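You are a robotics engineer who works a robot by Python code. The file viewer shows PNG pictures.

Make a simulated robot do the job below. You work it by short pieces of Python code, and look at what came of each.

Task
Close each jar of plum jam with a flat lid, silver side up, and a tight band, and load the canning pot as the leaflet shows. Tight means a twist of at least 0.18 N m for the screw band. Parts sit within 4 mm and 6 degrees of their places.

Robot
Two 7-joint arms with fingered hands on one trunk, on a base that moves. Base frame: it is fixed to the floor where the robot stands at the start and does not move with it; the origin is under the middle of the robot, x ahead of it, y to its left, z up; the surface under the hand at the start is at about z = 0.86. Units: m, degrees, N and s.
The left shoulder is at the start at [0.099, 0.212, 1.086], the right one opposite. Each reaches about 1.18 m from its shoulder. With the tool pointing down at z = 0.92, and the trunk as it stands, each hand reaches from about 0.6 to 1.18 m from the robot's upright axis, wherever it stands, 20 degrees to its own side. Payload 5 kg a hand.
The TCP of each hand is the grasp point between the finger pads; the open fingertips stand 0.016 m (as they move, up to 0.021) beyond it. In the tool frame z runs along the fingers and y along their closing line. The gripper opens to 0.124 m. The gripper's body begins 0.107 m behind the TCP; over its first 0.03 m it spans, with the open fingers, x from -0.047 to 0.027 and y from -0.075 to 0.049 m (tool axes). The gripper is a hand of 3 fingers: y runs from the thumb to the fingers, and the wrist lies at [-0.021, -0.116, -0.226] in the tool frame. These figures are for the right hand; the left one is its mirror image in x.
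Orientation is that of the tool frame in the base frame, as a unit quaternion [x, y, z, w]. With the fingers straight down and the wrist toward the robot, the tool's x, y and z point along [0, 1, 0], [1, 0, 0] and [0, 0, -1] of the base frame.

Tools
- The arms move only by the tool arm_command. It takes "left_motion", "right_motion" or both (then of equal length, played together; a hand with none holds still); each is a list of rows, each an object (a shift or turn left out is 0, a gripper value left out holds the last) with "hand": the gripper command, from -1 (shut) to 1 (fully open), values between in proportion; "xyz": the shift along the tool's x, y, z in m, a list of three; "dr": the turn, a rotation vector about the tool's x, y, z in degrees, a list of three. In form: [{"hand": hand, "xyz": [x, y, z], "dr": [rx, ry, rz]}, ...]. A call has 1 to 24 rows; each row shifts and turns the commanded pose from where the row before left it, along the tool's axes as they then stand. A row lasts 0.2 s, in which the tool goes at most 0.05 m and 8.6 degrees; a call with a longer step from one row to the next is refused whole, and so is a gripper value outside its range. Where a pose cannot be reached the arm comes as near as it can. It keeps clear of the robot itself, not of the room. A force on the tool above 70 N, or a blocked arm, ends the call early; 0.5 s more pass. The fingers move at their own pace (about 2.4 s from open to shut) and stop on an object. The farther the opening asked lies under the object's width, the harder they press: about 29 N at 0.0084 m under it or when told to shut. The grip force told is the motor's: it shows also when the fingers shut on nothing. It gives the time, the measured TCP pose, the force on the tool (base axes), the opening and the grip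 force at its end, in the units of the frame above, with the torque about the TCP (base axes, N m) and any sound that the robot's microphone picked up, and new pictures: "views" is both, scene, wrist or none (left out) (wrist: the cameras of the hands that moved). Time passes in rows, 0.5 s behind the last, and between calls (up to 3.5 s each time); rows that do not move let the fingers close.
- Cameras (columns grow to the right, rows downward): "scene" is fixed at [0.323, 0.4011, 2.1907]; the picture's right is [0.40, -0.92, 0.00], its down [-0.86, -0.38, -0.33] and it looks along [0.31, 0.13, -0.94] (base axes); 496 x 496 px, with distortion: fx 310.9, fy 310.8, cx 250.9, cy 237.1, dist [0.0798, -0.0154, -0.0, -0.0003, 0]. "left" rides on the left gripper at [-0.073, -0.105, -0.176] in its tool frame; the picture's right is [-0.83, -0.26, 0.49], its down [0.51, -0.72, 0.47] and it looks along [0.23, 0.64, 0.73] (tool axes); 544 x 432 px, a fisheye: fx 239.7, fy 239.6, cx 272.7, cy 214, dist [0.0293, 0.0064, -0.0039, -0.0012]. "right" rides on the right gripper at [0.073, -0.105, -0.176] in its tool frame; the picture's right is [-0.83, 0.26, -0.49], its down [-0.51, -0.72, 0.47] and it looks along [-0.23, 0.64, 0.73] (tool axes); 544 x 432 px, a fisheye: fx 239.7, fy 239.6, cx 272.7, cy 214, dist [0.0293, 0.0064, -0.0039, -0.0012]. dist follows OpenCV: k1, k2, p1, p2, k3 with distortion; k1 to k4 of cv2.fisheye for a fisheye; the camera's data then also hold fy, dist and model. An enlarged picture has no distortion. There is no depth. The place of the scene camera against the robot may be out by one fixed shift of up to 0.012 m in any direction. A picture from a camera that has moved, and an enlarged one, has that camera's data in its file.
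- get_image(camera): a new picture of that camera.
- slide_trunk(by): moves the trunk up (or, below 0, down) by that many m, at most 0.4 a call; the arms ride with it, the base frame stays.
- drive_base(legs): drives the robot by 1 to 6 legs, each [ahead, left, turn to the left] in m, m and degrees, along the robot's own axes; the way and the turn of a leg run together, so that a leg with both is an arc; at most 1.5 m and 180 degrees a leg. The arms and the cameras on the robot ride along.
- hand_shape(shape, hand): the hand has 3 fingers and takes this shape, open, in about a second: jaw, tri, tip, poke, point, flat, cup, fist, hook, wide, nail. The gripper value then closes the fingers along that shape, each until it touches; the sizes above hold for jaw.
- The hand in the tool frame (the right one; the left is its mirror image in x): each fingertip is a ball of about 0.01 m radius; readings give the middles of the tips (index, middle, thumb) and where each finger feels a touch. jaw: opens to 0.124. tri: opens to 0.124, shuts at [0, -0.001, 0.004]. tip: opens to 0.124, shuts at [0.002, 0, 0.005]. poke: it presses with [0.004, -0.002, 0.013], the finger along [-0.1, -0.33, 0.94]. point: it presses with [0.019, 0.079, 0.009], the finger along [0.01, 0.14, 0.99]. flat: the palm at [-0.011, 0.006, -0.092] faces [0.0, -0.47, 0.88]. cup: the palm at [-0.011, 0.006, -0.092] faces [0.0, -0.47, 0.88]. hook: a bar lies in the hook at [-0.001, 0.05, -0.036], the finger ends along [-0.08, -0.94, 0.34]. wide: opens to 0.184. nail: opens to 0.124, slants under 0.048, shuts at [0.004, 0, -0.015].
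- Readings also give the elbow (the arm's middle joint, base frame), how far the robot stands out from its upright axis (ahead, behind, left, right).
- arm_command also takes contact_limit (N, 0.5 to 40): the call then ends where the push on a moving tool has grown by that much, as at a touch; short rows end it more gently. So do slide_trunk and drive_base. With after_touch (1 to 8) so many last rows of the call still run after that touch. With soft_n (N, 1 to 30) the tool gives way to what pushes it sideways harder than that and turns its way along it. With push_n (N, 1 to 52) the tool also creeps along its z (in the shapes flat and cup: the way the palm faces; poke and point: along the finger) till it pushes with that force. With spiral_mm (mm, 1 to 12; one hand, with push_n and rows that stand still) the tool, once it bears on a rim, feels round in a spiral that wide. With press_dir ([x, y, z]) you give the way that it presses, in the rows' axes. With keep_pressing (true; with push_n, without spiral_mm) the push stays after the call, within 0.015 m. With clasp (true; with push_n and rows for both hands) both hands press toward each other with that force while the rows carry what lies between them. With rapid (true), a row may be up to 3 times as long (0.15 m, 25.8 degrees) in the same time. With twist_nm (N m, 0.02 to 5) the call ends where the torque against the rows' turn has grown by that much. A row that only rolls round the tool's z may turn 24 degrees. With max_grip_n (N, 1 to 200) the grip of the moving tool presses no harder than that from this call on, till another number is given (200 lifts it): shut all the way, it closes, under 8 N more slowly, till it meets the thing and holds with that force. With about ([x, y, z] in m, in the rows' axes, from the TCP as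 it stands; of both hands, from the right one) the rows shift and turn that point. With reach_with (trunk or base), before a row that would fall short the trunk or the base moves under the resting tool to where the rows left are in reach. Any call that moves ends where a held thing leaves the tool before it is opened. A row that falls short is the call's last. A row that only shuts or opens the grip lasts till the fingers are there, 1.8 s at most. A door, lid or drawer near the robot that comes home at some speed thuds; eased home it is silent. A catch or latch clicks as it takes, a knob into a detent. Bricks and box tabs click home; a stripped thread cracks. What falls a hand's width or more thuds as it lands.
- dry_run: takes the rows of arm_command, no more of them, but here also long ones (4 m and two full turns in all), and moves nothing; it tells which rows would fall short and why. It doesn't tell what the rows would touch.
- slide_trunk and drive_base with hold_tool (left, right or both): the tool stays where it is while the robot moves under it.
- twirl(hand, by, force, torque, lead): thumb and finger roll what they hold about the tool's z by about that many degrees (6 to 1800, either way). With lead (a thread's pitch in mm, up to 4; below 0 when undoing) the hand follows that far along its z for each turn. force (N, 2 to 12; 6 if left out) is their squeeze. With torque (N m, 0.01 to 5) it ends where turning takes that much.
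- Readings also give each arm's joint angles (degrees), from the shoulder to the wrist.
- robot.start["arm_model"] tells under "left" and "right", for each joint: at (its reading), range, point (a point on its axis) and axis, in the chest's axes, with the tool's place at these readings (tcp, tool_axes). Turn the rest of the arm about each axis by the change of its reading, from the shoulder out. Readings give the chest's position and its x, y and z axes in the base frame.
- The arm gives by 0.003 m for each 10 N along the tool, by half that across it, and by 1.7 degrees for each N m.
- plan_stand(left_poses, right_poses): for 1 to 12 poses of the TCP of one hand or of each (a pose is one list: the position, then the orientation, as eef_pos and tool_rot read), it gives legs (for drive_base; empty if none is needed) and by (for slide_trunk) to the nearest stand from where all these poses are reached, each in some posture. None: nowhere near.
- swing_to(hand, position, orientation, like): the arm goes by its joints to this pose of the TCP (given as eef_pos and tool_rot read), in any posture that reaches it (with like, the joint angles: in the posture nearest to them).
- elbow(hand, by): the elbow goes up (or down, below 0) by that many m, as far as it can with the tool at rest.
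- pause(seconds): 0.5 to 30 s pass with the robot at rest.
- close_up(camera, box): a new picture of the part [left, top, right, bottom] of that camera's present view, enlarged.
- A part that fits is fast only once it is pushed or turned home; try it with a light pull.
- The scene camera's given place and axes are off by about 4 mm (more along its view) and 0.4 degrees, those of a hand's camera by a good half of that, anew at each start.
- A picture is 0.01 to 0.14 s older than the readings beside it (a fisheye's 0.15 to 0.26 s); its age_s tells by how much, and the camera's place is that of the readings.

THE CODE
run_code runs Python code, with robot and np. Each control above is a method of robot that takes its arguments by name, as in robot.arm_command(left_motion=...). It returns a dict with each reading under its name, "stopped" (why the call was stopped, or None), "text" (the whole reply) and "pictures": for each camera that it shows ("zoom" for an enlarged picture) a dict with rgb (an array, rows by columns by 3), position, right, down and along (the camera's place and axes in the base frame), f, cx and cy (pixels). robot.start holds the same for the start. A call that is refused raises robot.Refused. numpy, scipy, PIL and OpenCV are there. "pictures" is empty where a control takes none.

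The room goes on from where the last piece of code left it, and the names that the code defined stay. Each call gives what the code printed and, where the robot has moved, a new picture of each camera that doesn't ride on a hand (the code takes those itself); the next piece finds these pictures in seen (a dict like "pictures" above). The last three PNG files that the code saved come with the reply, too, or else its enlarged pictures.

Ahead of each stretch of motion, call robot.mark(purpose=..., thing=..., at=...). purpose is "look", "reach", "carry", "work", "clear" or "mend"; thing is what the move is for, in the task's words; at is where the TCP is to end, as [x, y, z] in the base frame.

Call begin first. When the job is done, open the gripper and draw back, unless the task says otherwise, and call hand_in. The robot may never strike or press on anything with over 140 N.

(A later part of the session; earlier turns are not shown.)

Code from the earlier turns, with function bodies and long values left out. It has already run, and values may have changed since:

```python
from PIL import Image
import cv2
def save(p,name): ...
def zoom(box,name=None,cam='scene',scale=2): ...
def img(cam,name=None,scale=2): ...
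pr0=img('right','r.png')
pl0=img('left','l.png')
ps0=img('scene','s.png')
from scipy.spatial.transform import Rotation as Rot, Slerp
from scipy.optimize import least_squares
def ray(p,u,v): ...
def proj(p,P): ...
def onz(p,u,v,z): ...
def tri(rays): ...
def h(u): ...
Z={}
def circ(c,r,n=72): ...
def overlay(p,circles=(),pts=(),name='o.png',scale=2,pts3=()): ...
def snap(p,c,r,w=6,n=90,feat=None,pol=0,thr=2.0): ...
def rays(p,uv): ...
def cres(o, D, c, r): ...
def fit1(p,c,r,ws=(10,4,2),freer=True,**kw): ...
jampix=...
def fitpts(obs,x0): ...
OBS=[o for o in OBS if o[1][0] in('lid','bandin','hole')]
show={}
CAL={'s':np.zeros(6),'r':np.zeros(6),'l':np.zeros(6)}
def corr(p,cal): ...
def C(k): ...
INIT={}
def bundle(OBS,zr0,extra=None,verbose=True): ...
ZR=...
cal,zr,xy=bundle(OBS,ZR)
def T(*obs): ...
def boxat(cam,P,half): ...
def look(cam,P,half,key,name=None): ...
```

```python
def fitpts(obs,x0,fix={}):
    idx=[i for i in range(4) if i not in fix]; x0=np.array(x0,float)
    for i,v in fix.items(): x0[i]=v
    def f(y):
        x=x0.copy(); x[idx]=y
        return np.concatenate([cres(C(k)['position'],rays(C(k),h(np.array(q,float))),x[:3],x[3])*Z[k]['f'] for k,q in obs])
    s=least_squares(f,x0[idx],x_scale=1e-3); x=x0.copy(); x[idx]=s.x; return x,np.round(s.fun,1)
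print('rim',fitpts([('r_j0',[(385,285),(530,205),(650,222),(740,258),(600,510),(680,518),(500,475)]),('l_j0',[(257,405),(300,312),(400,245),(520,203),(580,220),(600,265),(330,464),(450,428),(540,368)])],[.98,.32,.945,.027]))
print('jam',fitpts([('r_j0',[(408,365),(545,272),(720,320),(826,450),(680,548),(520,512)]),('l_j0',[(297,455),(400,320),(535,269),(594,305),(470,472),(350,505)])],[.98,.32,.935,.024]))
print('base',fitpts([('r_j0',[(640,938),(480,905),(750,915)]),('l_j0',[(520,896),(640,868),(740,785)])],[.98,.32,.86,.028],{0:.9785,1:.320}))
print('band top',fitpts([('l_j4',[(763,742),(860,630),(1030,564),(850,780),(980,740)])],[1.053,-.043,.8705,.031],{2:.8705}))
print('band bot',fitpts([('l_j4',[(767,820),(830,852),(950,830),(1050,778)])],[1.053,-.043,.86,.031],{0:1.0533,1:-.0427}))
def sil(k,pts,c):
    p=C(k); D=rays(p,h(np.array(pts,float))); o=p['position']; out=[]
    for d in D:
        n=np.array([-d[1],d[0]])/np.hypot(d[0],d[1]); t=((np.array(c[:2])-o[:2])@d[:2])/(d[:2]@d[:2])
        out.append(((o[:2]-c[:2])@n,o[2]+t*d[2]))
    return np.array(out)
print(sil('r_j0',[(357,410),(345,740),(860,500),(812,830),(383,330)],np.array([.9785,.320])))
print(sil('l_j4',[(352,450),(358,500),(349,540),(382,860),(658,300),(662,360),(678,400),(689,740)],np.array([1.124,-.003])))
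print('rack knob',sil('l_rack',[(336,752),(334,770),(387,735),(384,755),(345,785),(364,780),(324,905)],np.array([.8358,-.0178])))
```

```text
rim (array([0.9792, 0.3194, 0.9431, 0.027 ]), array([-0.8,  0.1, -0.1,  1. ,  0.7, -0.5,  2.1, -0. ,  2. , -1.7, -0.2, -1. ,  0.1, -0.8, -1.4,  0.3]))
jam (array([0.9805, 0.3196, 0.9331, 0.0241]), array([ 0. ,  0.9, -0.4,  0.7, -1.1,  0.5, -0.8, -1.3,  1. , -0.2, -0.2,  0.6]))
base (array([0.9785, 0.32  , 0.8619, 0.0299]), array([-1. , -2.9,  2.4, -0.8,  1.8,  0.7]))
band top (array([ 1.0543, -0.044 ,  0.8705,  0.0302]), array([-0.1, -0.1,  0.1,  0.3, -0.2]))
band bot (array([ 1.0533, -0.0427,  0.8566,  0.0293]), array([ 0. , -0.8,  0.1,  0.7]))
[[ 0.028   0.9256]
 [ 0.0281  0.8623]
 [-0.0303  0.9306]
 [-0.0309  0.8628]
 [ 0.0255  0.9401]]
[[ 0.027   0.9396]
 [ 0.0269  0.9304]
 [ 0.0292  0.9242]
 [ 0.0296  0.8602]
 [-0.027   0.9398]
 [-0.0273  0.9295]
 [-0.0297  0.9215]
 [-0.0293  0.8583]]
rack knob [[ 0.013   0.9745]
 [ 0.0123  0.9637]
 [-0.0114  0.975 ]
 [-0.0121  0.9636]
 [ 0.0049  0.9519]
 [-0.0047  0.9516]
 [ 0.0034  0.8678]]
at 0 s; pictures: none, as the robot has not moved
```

```python
rc=np.mean([INIT[('hole',i)] for i in range(6)],0); print('rack centre',rc,[ (round(np.linalg.norm(INIT[('hole',i)]-rc),4),round(np.degrees(np.arctan2(*(INIT[('hole',i)]-rc)[::-1])),1)) for i in range(6)])
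for k in ['r_rack','s_rack']:
    print(k,'disc',fit1(C(k),[*rc,0.8655],0.118,ws=(8,3,2),n=180)[::3],fit1(C(k),[*rc,0.8655],0.118,ws=(8,3,2),n=180)[1])
for k in ['s_pot','l_pot']:
    c,r,e,rms=fit1(C(k),[*INIT[('potout',0)],0.9915],0.122,ws=(3,2,2),n=180); print('pot in',k,c,r,rms)
print('pot floor',fitpts([('l_pot',[(650,391),(810,440),(450,448),(330,565),(285,700),(310,830)]),('s_pot',[(470,268),(740,410),(792,600),(250,335)])],[.6786,.4931,.865,.122],{0:.6786,1:.4931}))
print('pot foot',fitpts([('l_pot',[(560,982),(800,875),(400,950),(905,690)])],[.6786,.4931,.86,.13],{0:.6786,1:.4931,3:.1299}))
c,r,e,rms=fit1(C('s_cov'),[.979,.606,.868],0.13,ws=(12,4,2),n=180); print('cover',c,r,rms)
print('cover rim',fitpts([('s_cov',[(110,470),(500,126),(889,480),(250,770),(740,770)]),('r_pot',[(258,645),(370,598),(589,705),(490,761)]),('l_pot',[(270,153),(340,172),(170,180)])],[.979,.606,.868,.13]))
print('cover knob',sil('l_pot',[(94,305),(150,272),(105,325),(162,295)],np.array([.979,.606])),sil('s_cov',[(449,420),(560,420)],np.array([.979,.606])))
# cups
print('cup top outer',fitpts([('r_rack',[(182,500),(330,366),(481,505),(330,652),(420,620)]),('s_rack',[(184,520),(290,418),(419,545),(310,647)]),('l_jar',[(941,680),(1080,590),(1010,723)])],[*INIT[('hole',5)],.88,.036],{0:INIT[('hole',5)][0],1:INIT[('hole',5)][1]}))
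print('cup floor inner',fitpts([('r_rack',[(320,408),(443,520),(400,440),(220,450)])],[*INIT[('hole',5)],.8655,.032],{0:INIT[('hole',5)][0],1:INIT[('hole',5)][1],2:.8655}))
Z['s_all']=ps0; Z['r_all']=pr0; Z['l_all']=pl0
print('leaflet TL',T(('s_all',652,279),('r_all',348,70),('l_all',468,100)),'TR',T(('s_all',866,276),('r_all',607,170)),'BL',T(('s_jar',30,306),('l_jar',80,940)))
print('BR',onz(C('s_jar'),h(862),h(309),0.859))
print('table corner FR',onz(C('l_rack'),h(662),h(743),.859))
for q in [(100,609),(400,605),(700,599)]: print('front',onz(C('s_all'),h(q[0]),h(q[1]),.859))
print('handles',onz(C('s_pot'),h(463),h(89),.97),onz(C('s_pot'),h(497),h(929),.97),T(('s_pot',391,846),('l_pot',660,800)),T(('s_pot',603,842),('l_pot',831,590)))
for z in (.965,.97): print([onz(C('s_pot'),h(a),h(b),z) for a,b in [(410,90),(520,88),(440,930),(560,928)]])
c,r,e,rms=fit1(C('s_band0'),onz(C('s_band0'),248,248,.8705),0.022,ws=(25,8,4),freer=False); print('band0',c,rms,len(e)); INIT[('bandin',0)]=c[:2]; overlay(C('s_band0'),[(c,.022),(c,.0305)],name='l1.png')
c,r,e,rms=fit1(C('s_band5'),onz(C('s_band5'),248,248,.8705),0.022,ws=(25,8,4),freer=False); print('band5',c,rms,len(e)); INIT[('bandin',5)]=c[:2]; overlay(C('s_band5'),[(c,.022),(c,.0305)],name='l2.png')
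print('jar5',fitpts([('s_jar5',[(96,480),(340,243),(520,410),(290,648),(160,325),(450,585)])],[.3,1.2,.943,.027],{2:.943}))
```

```text
rack centre [ 0.8358 -0.0178] [(np.float64(0.0712), np.float64(65.6)), (np.float64(0.0711), np.float64(5.5)), (np.float64(0.0711), np.float64(-54.5)), (np.float64(0.0712), np.float64(-114.4)), (np.float64(0.071), np.float64(-174.5)), (np.float64(0.0711), np.float64(125.5))]
r_rack disc (array([ 0.8358, -0.0178,  0.8655]), np.float64(0.1750309488579281)) 0.11926454774403426
s_rack disc (array([ 0.8358, -0.0178,  0.8655]), np.float64(0.19569596644736698)) 0.11915186867846941
pot in s_pot [0.6775 0.4937 0.9915] 0.12291234495614087 0.4932426877253699
pot in l_pot [0.6779 0.4934 0.9915] 0.1221832205057309 0.39697646219610067
pot floor (array([0.6786, 0.4931, 0.8633, 0.1223]), array([-0.8,  0.5,  0.2,  1.3, -0.8, -4. , -0.4,  0.5, -0.8,  4.3]))
pot foot (array([0.6786, 0.4931, 0.8791, 0.1299]), array([-0.4,  2.1, -5. , -1.3]))
cover [0.9787 0.6067 0.868 ] 0.1299200084689443 0.1696590521578303
cover rim (array([0.9739, 0.6057, 0.87  , 0.1312]), array([-4. ,  2.9, -1.2,  3.8, -0.3, -0.9, -0. ,  0.3, -0.6, -0.1, -1.2,  0.8]))
cover knob [[ 0.0144  0.9128]
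 [-0.0183  0.9042]
 [ 0.0176  0.8999]
 [-0.015   0.8891]] [[ 0.0186  0.898 ]
 [-0.0173  0.9053]]
cup top outer (array([0.7945, 0.0401, 0.881 , 0.0345]), array([-0.3, -0.3,  1.3,  0.4, -1.9,  0.1,  0.3,  0.8,  0.3, -0.7, -0.5,  1.1]))
cup floor inner (array([0.7945, 0.0401, 0.8655, 0.0299]), array([-0.4,  1.9,  0.8, -2.1]))
leaflet TL (array([1.1614, 0.4312, 1.1321]), array([0.0057, 0.0069, 0.0069])) TR (array([1.3349, 0.0549, 1.1262]), array([0.0001, 0.0001])) BL (array([1.0327, 0.3752, 0.8611]), array([0.0002, 0.0002]))
BR [ 1.202  -0.0118  0.859 ]
table corner FR [ 0.8017 -0.2109  0.859 ]
front [0.1582 1.216  0.859 ]
front [0.4017 0.6622 0.859 ]
front [0.6663 0.0916 0.859 ]
handles [0.8163 0.5581 0.97  ] [0.5406 0.4291 0.97  ] (array([0.553 , 0.4733, 0.9649]), array([0.0003, 0.0003])) (array([0.5829, 0.4079, 0.9658]), array([0.0001, 0.0001]))
[array([0.8102, 0.5762, 0.965 ]), array([0.827 , 0.5399, 0.965 ]), array([0.5335, 0.4467, 0.965 ]), array([0.5503, 0.41  , 0.965 ])]
[array([0.8083, 0.5755, 0.97  ]), array([0.825 , 0.5393, 0.97  ]), array([0.5326, 0.4465, 0.97  ]), array([0.5494, 0.4099, 0.97  ])]
band0 [0.8649 0.3404 0.8705] 0.4243617438355127 83
band5 [0.6449 1.0514 0.8705] 0.3645485784634959 89
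jar5 (array([0.2961, 1.2111, 0.943 , 0.0272]), array([-0.4, -0.4, -1.6, -1.7,  1.3,  3.1]))
at 0 s; pictures: l1.png, l2.png
```

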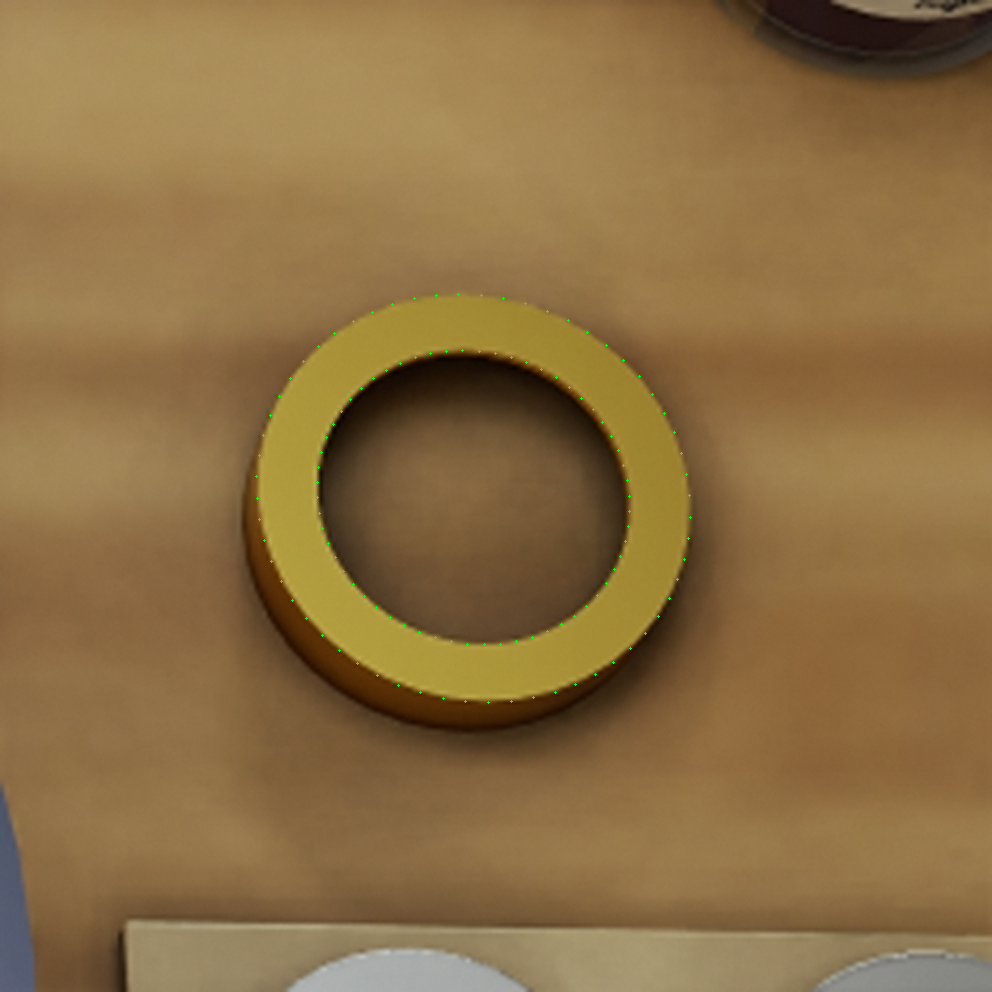

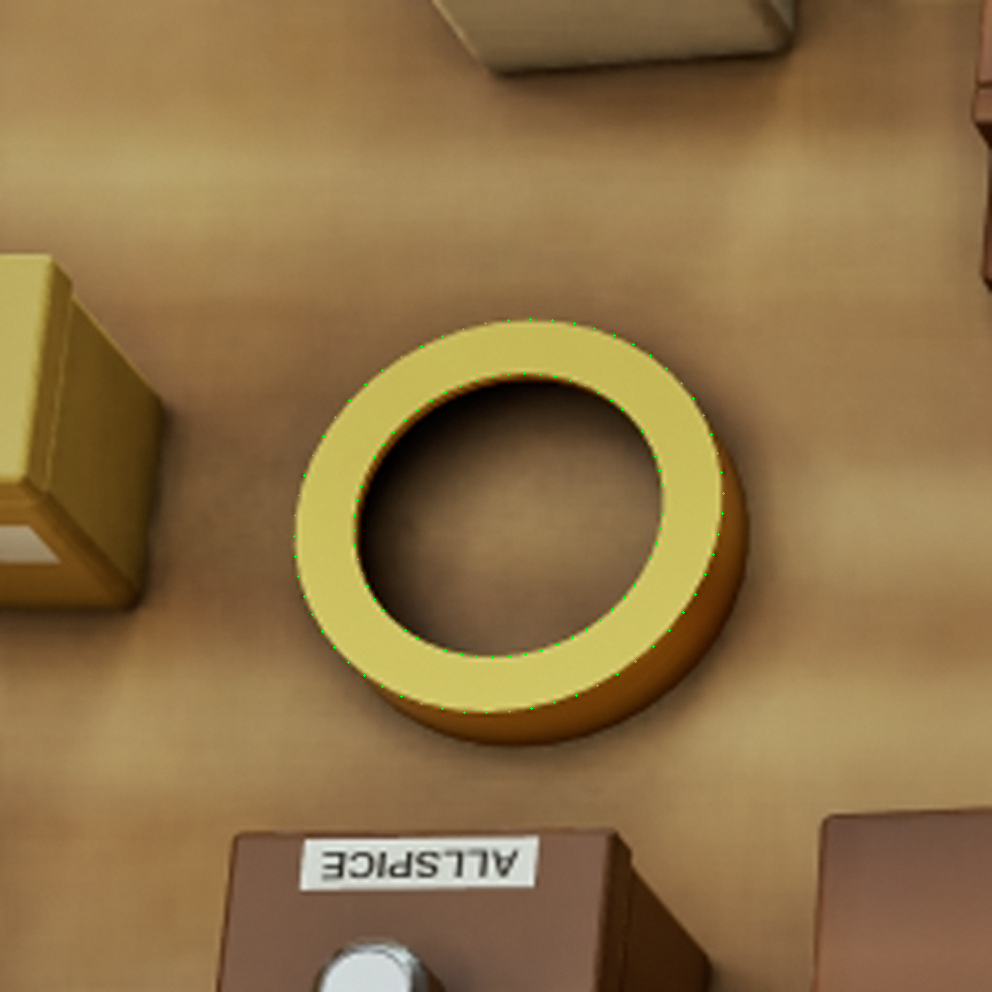

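```python
TH=np.radians(24.3); V=np.array([np.cos(TH),np.sin(TH),0]); U=np.array([-np.sin(TH),np.cos(TH),0]); EZ=np.array([0,0,1.])
def uvz(P): P=np.array(P,float); return np.array([P[:2]@U[:2],P[:2]@V[:2]]+list(P[2:]))
def W(u,v,z): return U*u+V*v+EZ*z
BL=np.array([1.0327,0.3752,0.8611]); TR=np.array([1.3349,0.0549,1.1262]); BR=np.array([1.202,-0.0118,0.859]); TL=np.array([1.1614,0.4312,1.1321])
for n,P in [('BL',BL),('BR',BR),('TL',TL),('TR',TR),('pot',[.6786,.4931]),('rack',rc),('cover',[.9787,.6067]),('corner',[.8017,-.2109]),('jar5',[.2961,1.2111]),('jar0',[.9793,.3195]),('jar1',[1.0198,.2332]),('jar2',[1.0623,.1457]),('jar3',[1.1023,.0768]),('jar4',[1.1248,-.003])]+[(k,v) for k,v in INIT.items() if k[0] in('lid','bandin')]: print(n,uvz(P))
ex=(BR-BL); ex[2]=0; ex/=np.linalg.norm(ex); ey=TR-BL; ey-=ex*(ex@ey); Hh=np.linalg.norm(ey); ey/=Hh
def rect(p,x0,x1,y0,y1,n=1000):
    m=int(n*(y1-y0)/(x1-x0)); X,Y=np.meshgrid(np.linspace(x0,x1,n),np.linspace(y1,y0,m))
    q=proj(p,BL+X.reshape(-1,1)*ex+Y.reshape(-1,1)*ey).reshape(m,n,2).astype(np.float32)
    return cv2.remap(p['rgb'],q[...,0],q[...,1],cv2.INTER_CUBIC)
p=look('right',BL+ex*.21+ey*.15,80,'r_leaf'); Image.fromarray(rect(p,0,.425,0,.305,1400)).save('l1.png')
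p=look('right',BL+ex*.16+ey*.215,22,'r_leaf2'); Image.fromarray(rect(p,.105,.215,.16,.27,1000)).save('l2.png')
p=look('right',BL+ex*.365+ey*.125,20,'r_leaf8'); Image.fromarray(rect(p,.31,.42,.07,.18,1000)).save('l3.png')
```

```text
BL [-0.083   1.0956  0.8611]
BR [-0.5054  1.0907  0.859 ]
TL [-0.0849  1.2359  1.1321]
TR [-0.4993  1.2392  1.1262]
pot [0.1702 0.8214]
rack [-0.3602  0.7544]
cover [0.1502 1.1417]
corner [-0.5221  0.6439]
jar5 [0.982  0.7683]
jar0 [-0.1118  1.024 ]
jar1 [-0.2071  1.0254]
jar2 [-0.3044  1.0281]
jar3 [-0.3836  1.0362]
jar4 [-0.4656  1.0239]
('bandin', 1) [-0.2081  0.9419]
('bandin', 2) [-0.2998  0.9434]
('bandin', 3) [-0.3844  0.9422]
('bandin', 4) [-0.4724  0.9424]
('lid', 0) [-0.0295  0.833 ]
('lid', 1) [-0.1013  0.8317]
('lid', 2) [-0.1655  0.829 ]
('lid', 3) [-0.0275  0.763 ]
('lid', 4) [-0.0955  0.761 ]
('lid', 5) [-0.1628  0.7616]
('bandin', 0) [-0.0456  0.9284]
('bandin', 5) [0.6929 1.0204]
at 0 s; pictures: l1.png, l2.png, l3.png
```

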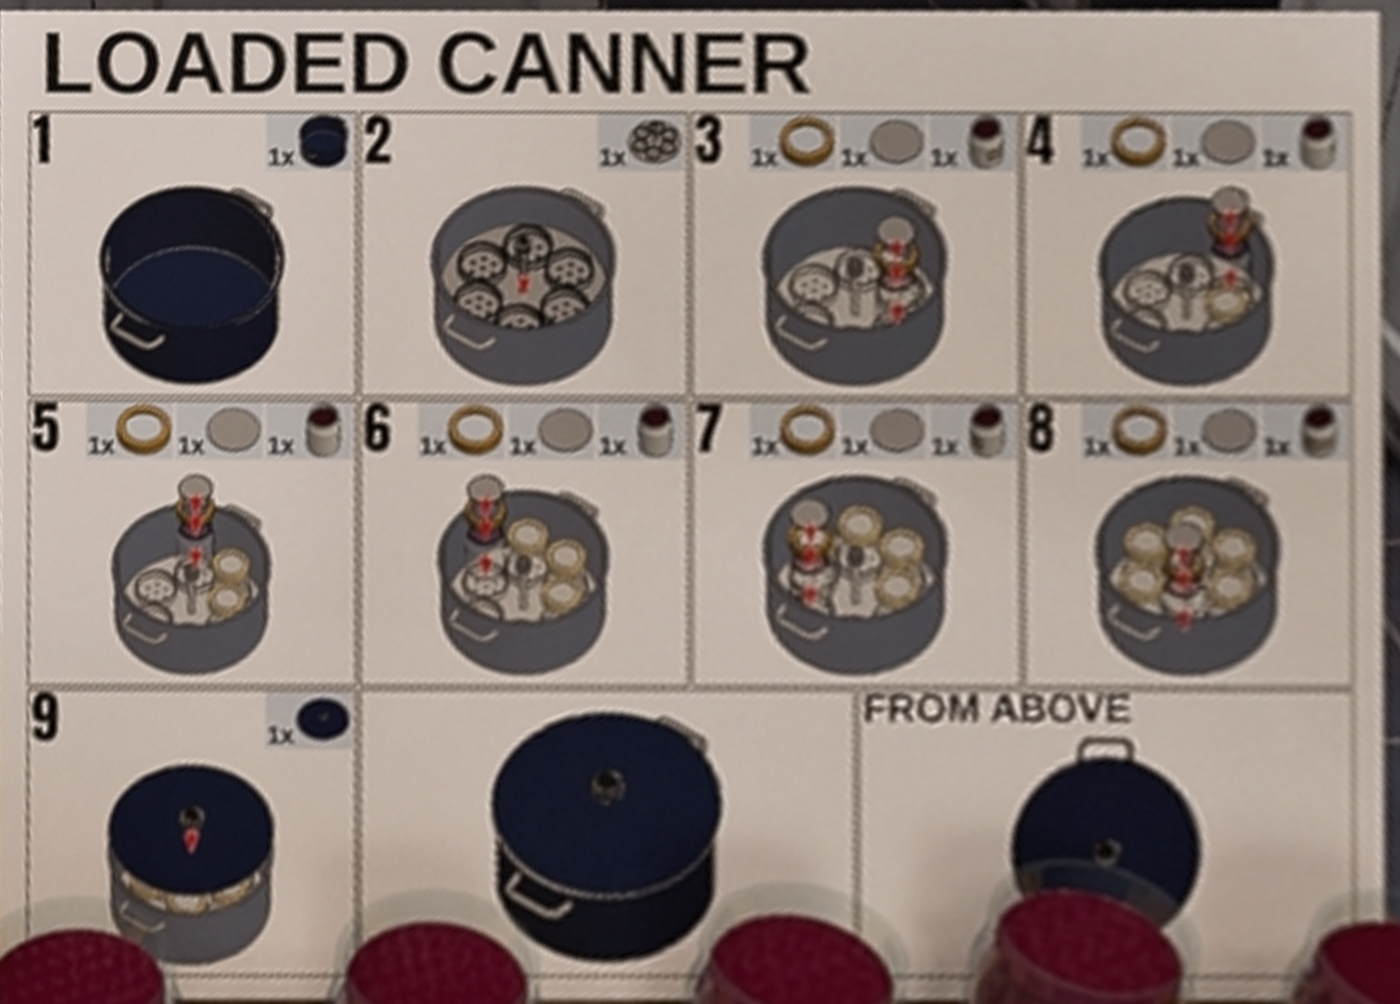

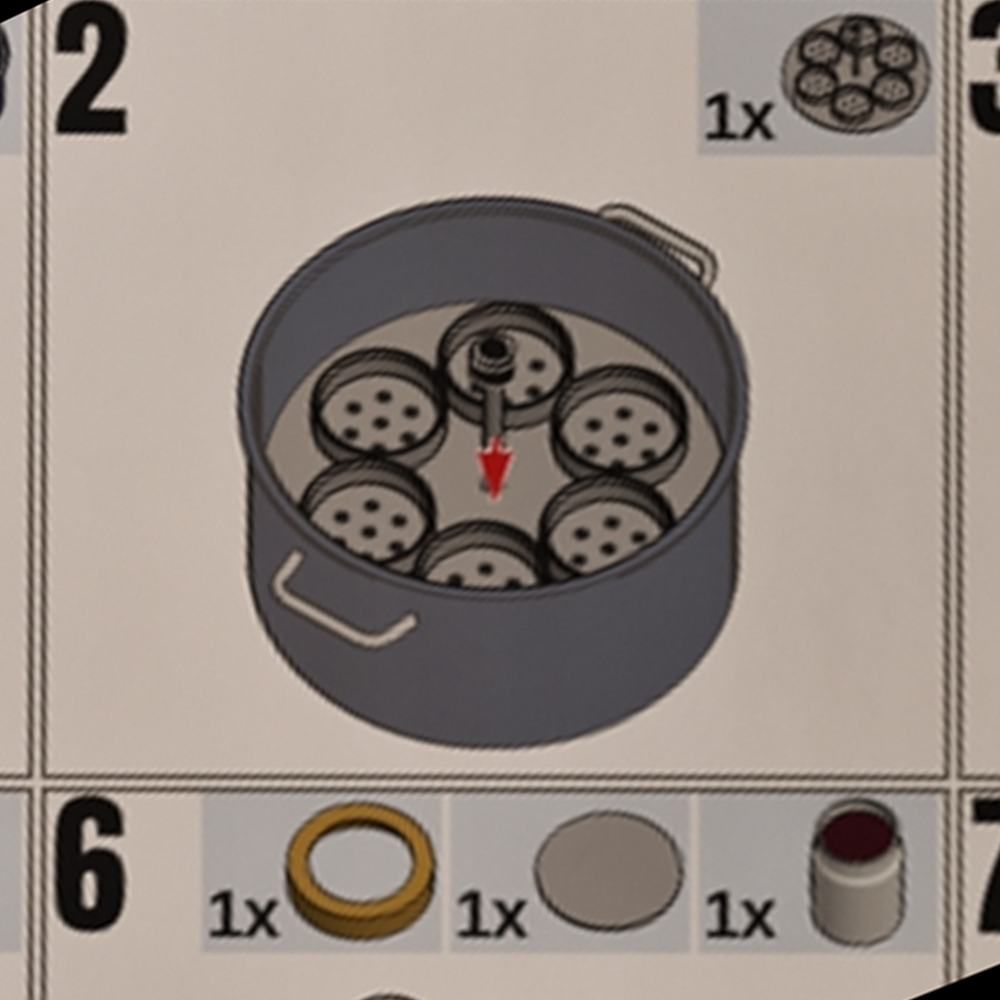

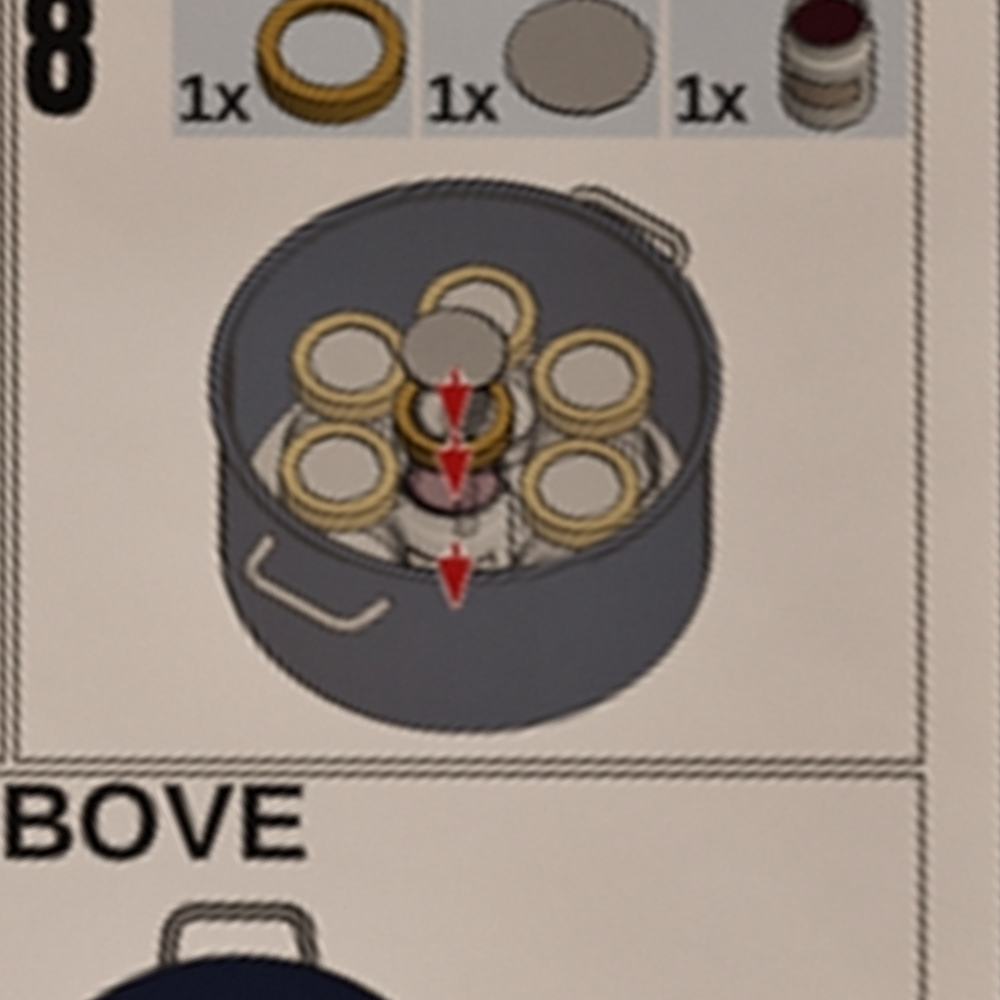

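```python
AM=robot.start['arm_model']
def rodr(a,t):
    K=np.array([[0,-a[2],a[1]],[a[2],0,-a[0]],[-a[1],a[0],0]]); return np.eye(3)+np.sin(t)*K+(1-np.cos(t))*K@K
MOD={}
for s in ('left','right'):
    m=AM[s]; ax=np.array(m['axis'],float); ax/=np.linalg.norm(ax,axis=1)[:,None]
    R0=np.array(m['tool_axes'],float).T; u_,_,vt=np.linalg.svd(R0)
    MOD[s]=dict(at=np.radians(m['at']),rng=np.radians(m['range']),pt=np.array(m['point']),ax=ax,tcp=np.array(m['tcp']),R=u_@vt)
def fk(s,q,chest):
    m=MOD[s]; R=chest[1].copy(); t=chest[0].copy(); pts=[];axs=[]
    for i in range(7):
        pts.append(R@m['pt'][i]+t); axs.append(R@m['ax'][i])
        Ri=rodr(m['ax'][i],q[i]-m['at'][i]); t=t+R@(m['pt'][i]-Ri@m['pt'][i]); R=R@Ri
    return R@m['tcp']+t,R@m['R'],np.array(pts),np.array(axs)
CH0=(np.array(robot.start['chest position']),np.array(robot.start['chest axes']).T)
for s in ('left','right'): print(fk(s,np.radians(robot.start[s+'_joint angles']),CH0)[0],robot.start[s+'_eef_pos'])
def ik(s,P,Rt,chest,q0,it=80,null=0.1):
    m=MOD[s]; q=np.array(q0,float); lo,hi=m['rng'].T; mid=(lo+hi)/2; half=(hi-lo)/2
    for k in range(it):
        p,R,pts,axs=fk(s,q,chest); e=np.r_[P-p,0.3*Rot.from_matrix(Rt@R.T).as_rotvec()]
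        J=np.vstack([np.cross(axs,p-pts).T,0.3*axs.T])
        n=np.linalg.norm(e); 
        if n>0.08: e*=0.08/n
        Ji=J.T@np.linalg.inv(J@J.T+1e-4*np.eye(6)); x=(q-mid)/half
        g=-null*np.sign(x)*np.abs(x)**5 if k<it-15 else 0*x
        q=np.clip(q+Ji@e+(np.eye(7)-Ji@J)@g,lo+0.02,hi-0.02)
    p,R,pts,axs=fk(s,q,chest); err=np.linalg.norm(P-p)+0.3*np.linalg.norm(Rot.from_matrix(Rt@R.T).as_rotvec())
    return q,err,pts
def chest_at(u0,v0,head,dz=0):
    Rz=Rot.from_euler('z',TH+np.radians(head)).as_matrix()
    return (W(u0,v0,dz)+Rz@CH0[0],Rz@CH0[1])
def down(psi):
    a=TH+np.radians(psi); y=np.array([np.cos(a),np.sin(a),0]); z=-EZ; return np.c_[np.cross(y,z),y,z]
QL=np.radians(robot.start['left_joint angles']); QR=np.radians(robot.start['right_joint angles'])
def yawrange(s,P,chest,q0,psi0=-30):
    q,e,_=ik(s,P,down(psi0),chest,q0,it=120)
    if e>0.002: return None
    out=[]
    for sg in (-1,1):
        qq=q.copy(); psi=psi0
        while abs(psi)<260:
            q2,e,_=ik(s,P,down(psi+sg*10),chest,qq,it=30)
            if e>0.002: break
            qq=q2; psi+=sg*10
        out.append(psi)
    return out
pts={'work':W(-.33,.72,.945),'jar4':W(-.466,1.024,.93),'band4':W(-.472,.942,.87),'lid3':W(-.03,.763,.88),'cupL':W(.24,.82,.96),'cupN':W(.135,.76,.96),'cover':W(.15,1.14,.9),'jar5':W(.982,.768,.93),'band5':W(.693,1.02,.87)}
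for (u0,v0,hd) in [(0,0,-24.3),(-.2,.1,0),(-.1,.15,-15),(-0.0,.2,-15),(0.15,.15,0)]:
    print((u0,v0,hd),{k:yawrange('left',P,chest_at(u0,v0,hd),QL,psi0=(30 if '5' in k else -30)) for k,P in pts.items()})
```

```text
[0.4899 0.5131 1.116 ] [0.4907, 0.5132, 1.1172]
[0.6761 0.0152 1.2115] [0.6765, 0.015, 1.2112]
(0, 0, -24.3) {'work': None, 'jar4': None, 'band4': None, 'lid3': [-240, 90], 'cupL': [-200, 140], 'cupN': [-220, 120], 'cover': [-50, 60], 'jar5': None, 'band5': [0, 80]}
(-0.2, 0.1, 0) {'work': None, 'jar4': None, 'band4': None, 'lid3': [-190, 70], 'cupL': [-170, 150], 'cupN': [-210, 130], 'cover': [-30, 20], 'jar5': None, 'band5': None}
(-0.1, 0.15, -15) {'work': None, 'jar4': None, 'band4': None, 'lid3': [-250, -20], 'cupL': [-210, 140], 'cupN': [-230, 0], 'cover': [-110, 100], 'jar5': None, 'band5': [-20, 120]}
(-0.0, 0.2, -15) {'work': None, 'jar4': None, 'band4': None, 'lid3': None, 'cupL': [-230, 120], 'cupN': None, 'cover': [-140, 80], 'jar5': [-20, 160], 'band5': [-80, 170]}
(0.15, 0.15, 0) {'work': None, 'jar4': None, 'band4': None, 'lid3': None, 'cupL': [-150, 30], 'cupN': [-130, -10], 'cover': None, 'jar5': [-80, 190], 'band5': [-90, 130]}
at 0 s; pictures: none, as the robot has not moved
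```

```python
import time
def natpsi(s,P,chest):
    sh=chest[0]+chest[1]@MOD[s]['pt'][1]; d=uvz(P-sh); return np.degrees(np.arctan2(d[0],d[1]))
def yawrange(s,P,chest,q0):
    n=10*round(natpsi(s,P,chest)/10)
    for psi0 in ([n-40,n-70,n] if s=='left' else [n+40,n+70,n]):
        q,e,_=ik(s,P,down(psi0),chest,q0,it=80)
        if e<0.002: break
    else: return None
    out=[]
    for sg in (-1,1):
        qq=q.copy(); psi=psi0
        while abs(psi)<260:
            q2,e,_=ik(s,P,down(psi+sg*10),chest,qq,it=25)
            if e>0.002: break
            qq=q2; psi+=sg*10
        out.append(int(psi))
    return out
t0=time.time()
for (u0,v0,hd,dz) in [(0,0,-24.3,0),(-.2,.1,0,0),(-.2,.1,0,.1),(-.15,.1,-15,0),(-.15,.1,-15,.1),(0.15,.15,0,0)]:
    print((u0,v0,hd,dz),{k:yawrange('left',P,chest_at(u0,v0,hd,dz),QL) for k,P in pts.items()})
print(time.time()-t0)
q,e,p_=ik('left',pts['work'],down(-70),chest_at(-.2,.1,0),QL); print(np.degrees(q),e,p_[3])
```

```text
(0, 0, -24.3, 0) {'work': [-100, -60], 'jar4': None, 'band4': None, 'lid3': [-240, 90], 'cupL': [-180, 140], 'cupN': [-220, 120], 'cover': [-50, 50], 'jar5': [40, 90], 'band5': [0, 80]}
(-0.2, 0.1, 0, 0) {'work': None, 'jar4': None, 'band4': None, 'lid3': [-200, 70], 'cupL': [-160, 150], 'cupN': [-210, 130], 'cover': [-30, 10], 'jar5': None, 'band5': None}
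(-0.2, 0.1, 0, 0.1) {'work': None, 'jar4': None, 'band4': None, 'lid3': [-190, 70], 'cupL': [-190, 140], 'cupN': [-210, 120], 'cover': [-30, 10], 'jar5': None, 'band5': None}
(-0.15, 0.1, -15, 0) {'work': [-140, -30], 'jar4': None, 'band4': None, 'lid3': [-240, 90], 'cupL': [-200, 150], 'cupN': [-220, 130], 'cover': [-80, 90], 'jar5': None, 'band5': [20, 80]}
(-0.15, 0.1, -15, 0.1) {'work': [-140, -30], 'jar4': None, 'band4': None, 'lid3': [-240, -50], 'cupL': [-200, 150], 'cupN': [-220, 110], 'cover': [-70, 90], 'jar5': None, 'band5': [20, 80]}
(0.15, 0.15, 0, 0) {'work': None, 'jar4': None, 'band4': None, 'lid3': None, 'cupL': [-150, 30], 'cupN': [-130, -10], 'cover': None, 'jar5': [-80, 190], 'band5': [-90, 130]}
14.341333389282227
[-37.4554 145.8541  82.2844 115.0861  92.4897 -48.9035  17.7762] 0.06076780217528703 [0.4428 0.4741 1.1987]
at 0 s; pictures: none, as the robot has not moved
```

```python
def vfk(s,Q,chest):
    m=MOD[s]; N=len(Q); R=np.repeat(chest[1][None],N,0); t=np.repeat(chest[0][None],N,0); pts=[];axs=[]
    for i in range(7):
        a=m['ax'][i]; pts.append(R@m['pt'][i]+t); axs.append(R@a)
        K=np.array([[0,-a[2],a[1]],[a[2],0,-a[0]],[-a[1],a[0],0]]); d=(Q[:,i]-m['at'][i])[:,None,None]
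        Ri=np.eye(3)+np.sin(d)*K+(1-np.cos(d))*(K@K)
        t=t+np.einsum('nij,nj->ni',R,m['pt'][i]-Ri@m['pt'][i]); R=R@Ri
    return R@m['tcp']+t,R@m['R'],np.stack(pts,1),np.stack(axs,1)
def vik(s,P,Rt,chest,Q,it=70,null=0.1):
    m=MOD[s]; Q=np.array(Q,float); lo,hi=m['rng'].T; mid=(lo+hi)/2; half=(hi-lo)/2
    for k in range(it+1):
        p,R,pts,axs=vfk(s,Q,chest); e=np.c_[P-p,0.3*Rot.from_matrix(Rt@R.transpose(0,2,1)).as_rotvec()]
        n=np.linalg.norm(e,axis=1)
        if k==it: break
        J=np.concatenate([np.cross(axs,p[:,None]-pts),0.3*axs],2).transpose(0,2,1)
        e=e*np.minimum(1,0.1/np.maximum(n,1e-9))[:,None]
        x=(Q-mid)/half; g=-null*np.sign(x)*np.abs(x)**5*(k<it-15)
        w=np.ones_like(Q)
        for _ in range(2):
            Jw=J*w[:,None,:]; A=np.linalg.inv(Jw@J.transpose(0,2,1)+2e-4*np.eye(6))
            dq=np.einsum('nji,nj->ni',Jw,np.einsum('nij,nj->ni',A,e-np.einsum('nij,nj->ni',Jw,g)))+g*w
            w=np.where(((Q<=lo+.021)&(dq<0))|((Q>=hi-.021)&(dq>0)),0,w)
        Q=np.clip(Q+dq,lo+0.02,hi-0.02)
    return Q,n,pts
rng=np.random.default_rng(0)
def allsol(s,P,Rt,chest,n=200):
    lo,hi=MOD[s]['rng'].T; Q,e,p=vik(s,P,Rt,chest,rng.uniform(lo,hi,(n,7)),it=90); k=e<0.002
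    return np.degrees(Q[k]),p[k]
ch=chest_at(-.15,.1,-15)
for psi in (30,-30,-90,-150):
    Q,p=allsol('left',pts['work'],down(psi),ch); _,i=np.unique(np.round(Q/25),axis=0,return_index=True); print(psi,len(Q)); print(np.c_[np.round(Q[i]),np.array([uvz(x) for x in p[i,3]]).reshape(-1,3).round(2)])
```

```text
30 36
[[ 151.     21.   -105.    117.    -97.    102.    -44.      0.05    0.69    1.27]
 [ 149.     21.   -103.    117.     82.   -104.    136.      0.06    0.7     1.26]]
-30 108
[[ -25.    145.     70.    126.   -110.     66.    -97.      0.18    0.67    1.27]
 [ -27.    144.     73.    126.     69.    -68.     82.      0.18    0.67    1.26]
 [ -21.    146.     66.    126.     71.    -62.     84.      0.17    0.65    1.3 ]
 [ 125.     37.    -77.    126.     61.    -90.     71.      0.17    0.71    1.08]
 [ 128.     37.    -80.    126.     62.    -87.     73.      0.18    0.7     1.1 ]
 [ 135.     38.    -88.    126.   -116.     82.   -105.      0.18    0.7     1.15]
 [ 133.     38.    -85.    126.   -116.     84.   -105.      0.18    0.7     1.13]
 [ 129.     38.    -81.    126.     62.    -87.     73.      0.18    0.7     1.11]
 [ 131.     38.    -83.    126.     63.    -85.     74.      0.18    0.7     1.12]]
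-90 111
[[ -13.    146.     51.    115.    -50.     30.    159.      0.18    0.63    1.34]
 [ -31.    138.     73.    115.    109.    -45.     -7.      0.22    0.67    1.22]
 [  86.     14.    -25.    115.   -113.    111.    171.      0.02    0.64    0.81]
 [ 107.     37.    -56.    115.     86.    -80.     -2.      0.18    0.69    0.97]
 [ 109.     38.    -58.    115.     87.    -78.     -2.      0.19    0.69    0.99]
 [ 112.     39.    -62.    115.     89.    -75.     -2.      0.19    0.69    1.01]
 [ 118.     41.    -69.    115.     92.    -70.     -2.      0.21    0.69    1.04]
 [ 153.     41.   -112.    115.    -67.     42.    171.      0.21    0.66    1.25]]
-150 55
[[132.    32.   -88.    96.   -49.    82.   108.     0.14   0.71   1.13]
 [125.    31.   -79.    96.   -55.    87.   112.     0.13   0.72   1.09]
 [120.    30.   -71.    96.   120.   -92.   -65.     0.12   0.72   1.05]
 [127.    32.   -81.    96.   126.   -86.   -69.     0.13   0.72   1.1 ]]
at 0 s; pictures: none, as the robot has not moved
```

```python
Z['s_a']=zoom([35,235,115,315]); Z['s_b']=zoom([105,180,185,260]); Z['s_c']=zoom([0,160,165,315])
def G(k,u,v,z=0.859): return uvz(onz(C(k),h(u),h(v),z))
def height(k,bot,top):
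    P=onz(C(k),h(bot[0]),h(bot[1]),.859); o,d=ray(C(k),h(top[0]),h(top[1])); t=((P-o)[:2]@d[:2])/(d[:2]@d[:2]); return round((o+t*d)[2],4)
for n,k,bot,top,cs in [('sage','s_a',(526,346),(455,322),[(353,328),(455,322),(457,202),(357,215)]),('allspice','s_b',(572,783),(533,754),[(387,748),(533,754),(550,590),(402,591)]),('curry','s_b',(363,498),(322,455),[(108,453),(322,455),(332,365),(120,365)]),('mustard','s_b',(618,285),(584,231),[(457,237),(584,231),(588,73),(461,80)])]:
    z=height(k,bot,top); print(n,z,[G(k,*c,z)[:2] for c in cs])
print('box corner',G('s_b',700,385),G('s_b',693,305,.905),'cover',G('s_b',633,584,.915), height('s_c',(960,730),(925,708)))
print('slats',G('s_a',548,587,.905),G('s_a',533,683,.905),G('s_a',721,489,.905))
print('leaflet2 base',G('s_a',297,285),G('s_a',195,838),G('s_a',297,279))
for q in [(880,160),(925,280),(965,420),(990,560)]: print('floor right',G('s_all',*q,0.0))
print('cab',G('r_all',660,718,0),G('r_all',880,700,0),G('l_rack',530,945,0),G('l_rack',955,945,0),G('l_rack',930,995,0))
print('behind',G('s_all',100,980,.9),G('s_all',360,968,.9),G('s_all',360,968,0))
a=zoom([0,245,75,320],'l1.png'); Z['s_d']=a
Z['r_cab']=zoom([300,200,544,432],'l2.png',cam='right')
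```

```text
sage 0.9024 [array([0.9978, 0.8112]), array([0.9639, 0.8129]), array([0.9704, 0.8551]), array([1.0035, 0.8509])]
allspice 0.8979 [array([0.7156, 0.9022]), array([0.6643, 0.8994]), array([0.6641, 0.9609]), array([0.7166, 0.9611])]
curry 0.9005 [array([0.8267, 1.0143]), array([0.7498, 1.0127]), array([0.7502, 1.0481]), array([0.8268, 1.0489])]
mustard 0.9042 [array([0.7088, 1.0971]), array([0.6627, 1.099 ]), array([0.6671, 1.164 ]), array([0.7139, 1.1615])]
box corner [0.6289 1.0573 0.859 ] [0.6202 1.0685 0.905 ] cover [0.6294 0.9563 0.915 ] 0.9353
slats [0.9164 0.7218 0.905 ] [0.9161 0.6902 0.905 ] [0.8646 0.7539 0.905 ]
leaflet2 base [1.046  0.8387 0.859 ] [1.0446 0.6478 0.859 ] [1.0464 0.8408 0.859 ]
floor right [-1.436   2.6459  0.    ]
floor right [-1.498   2.0353  0.    ]
floor right [-1.5066  1.4204  0.    ]
floor right [-1.4561  0.896   0.    ]
cab [-1.3968  0.3493  0.    ] [-3.257  -0.0249  0.    ] [-1.4551  0.8235  0.    ] [-1.4609  0.3842  0.    ] [-1.3591  0.3744  0.    ]
behind [0.8851 0.0482 0.9   ] [0.4671 0.047  0.9   ] [ 0.6322 -0.2443 -0.    ]
at 0 s; pictures: l1.png, l2.png
```

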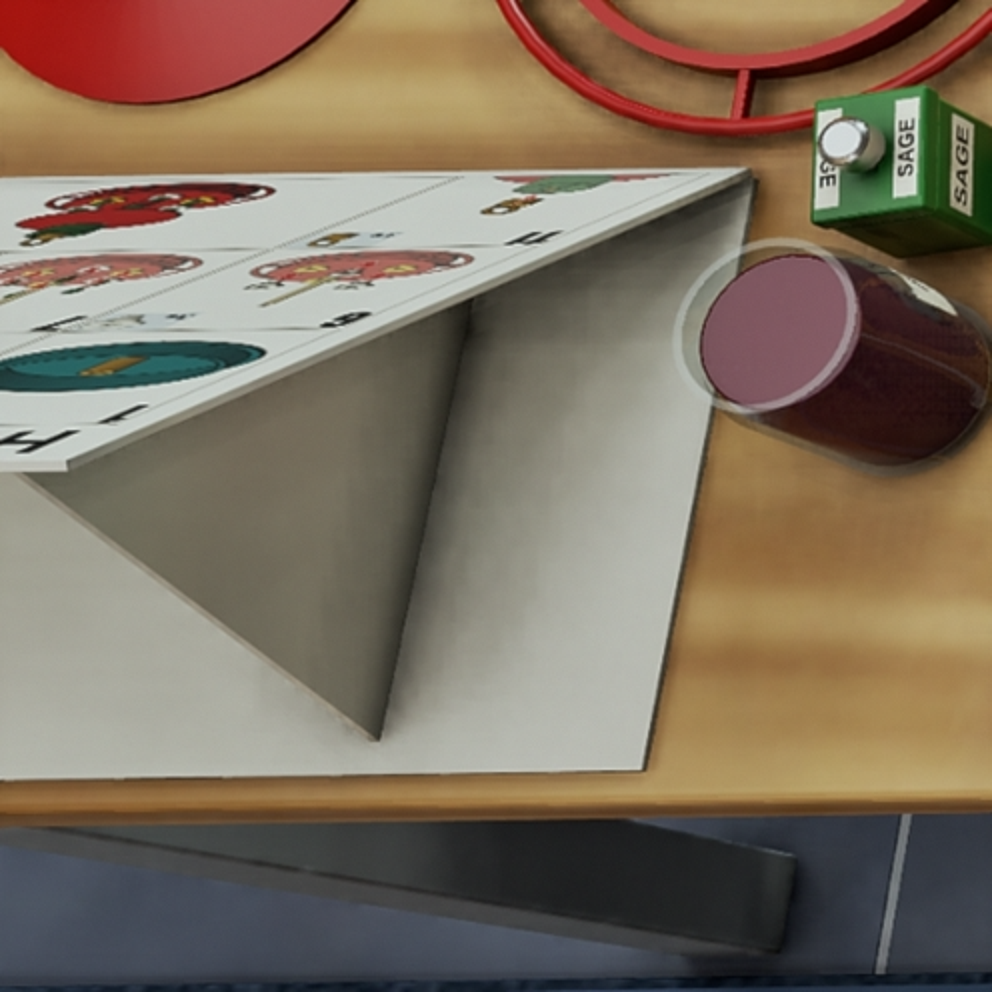

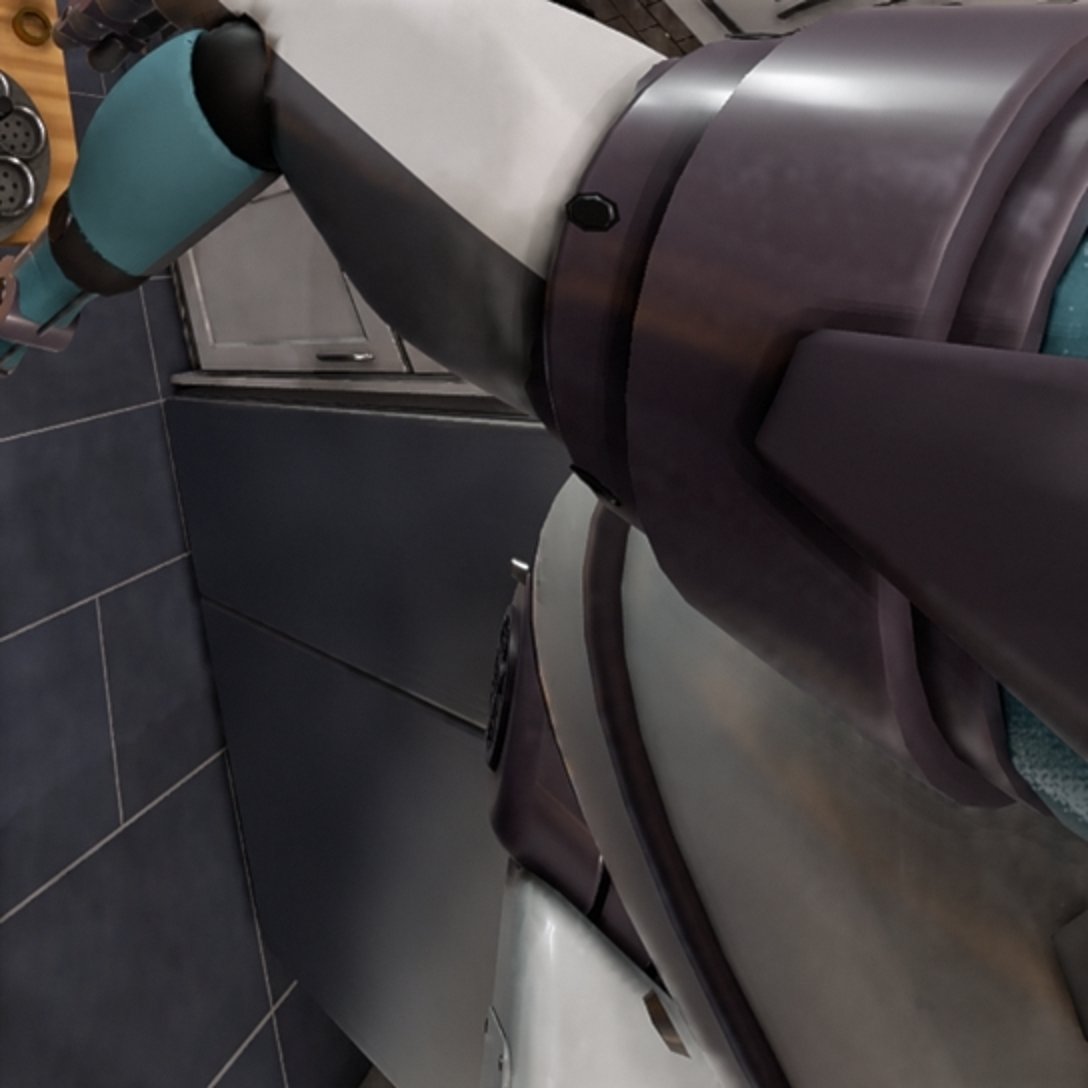

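```python
Z['s_e']=zoom([90,400,230,496],'l1.png')
Z['s_f']=zoom([230,370,400,496],'l2.png')
Z['l_f']=zoom([250,250,544,432],'l3.png',cam='left')
```

```text
at 0 s; pictures: l1.png, l2.png, l3.png
```

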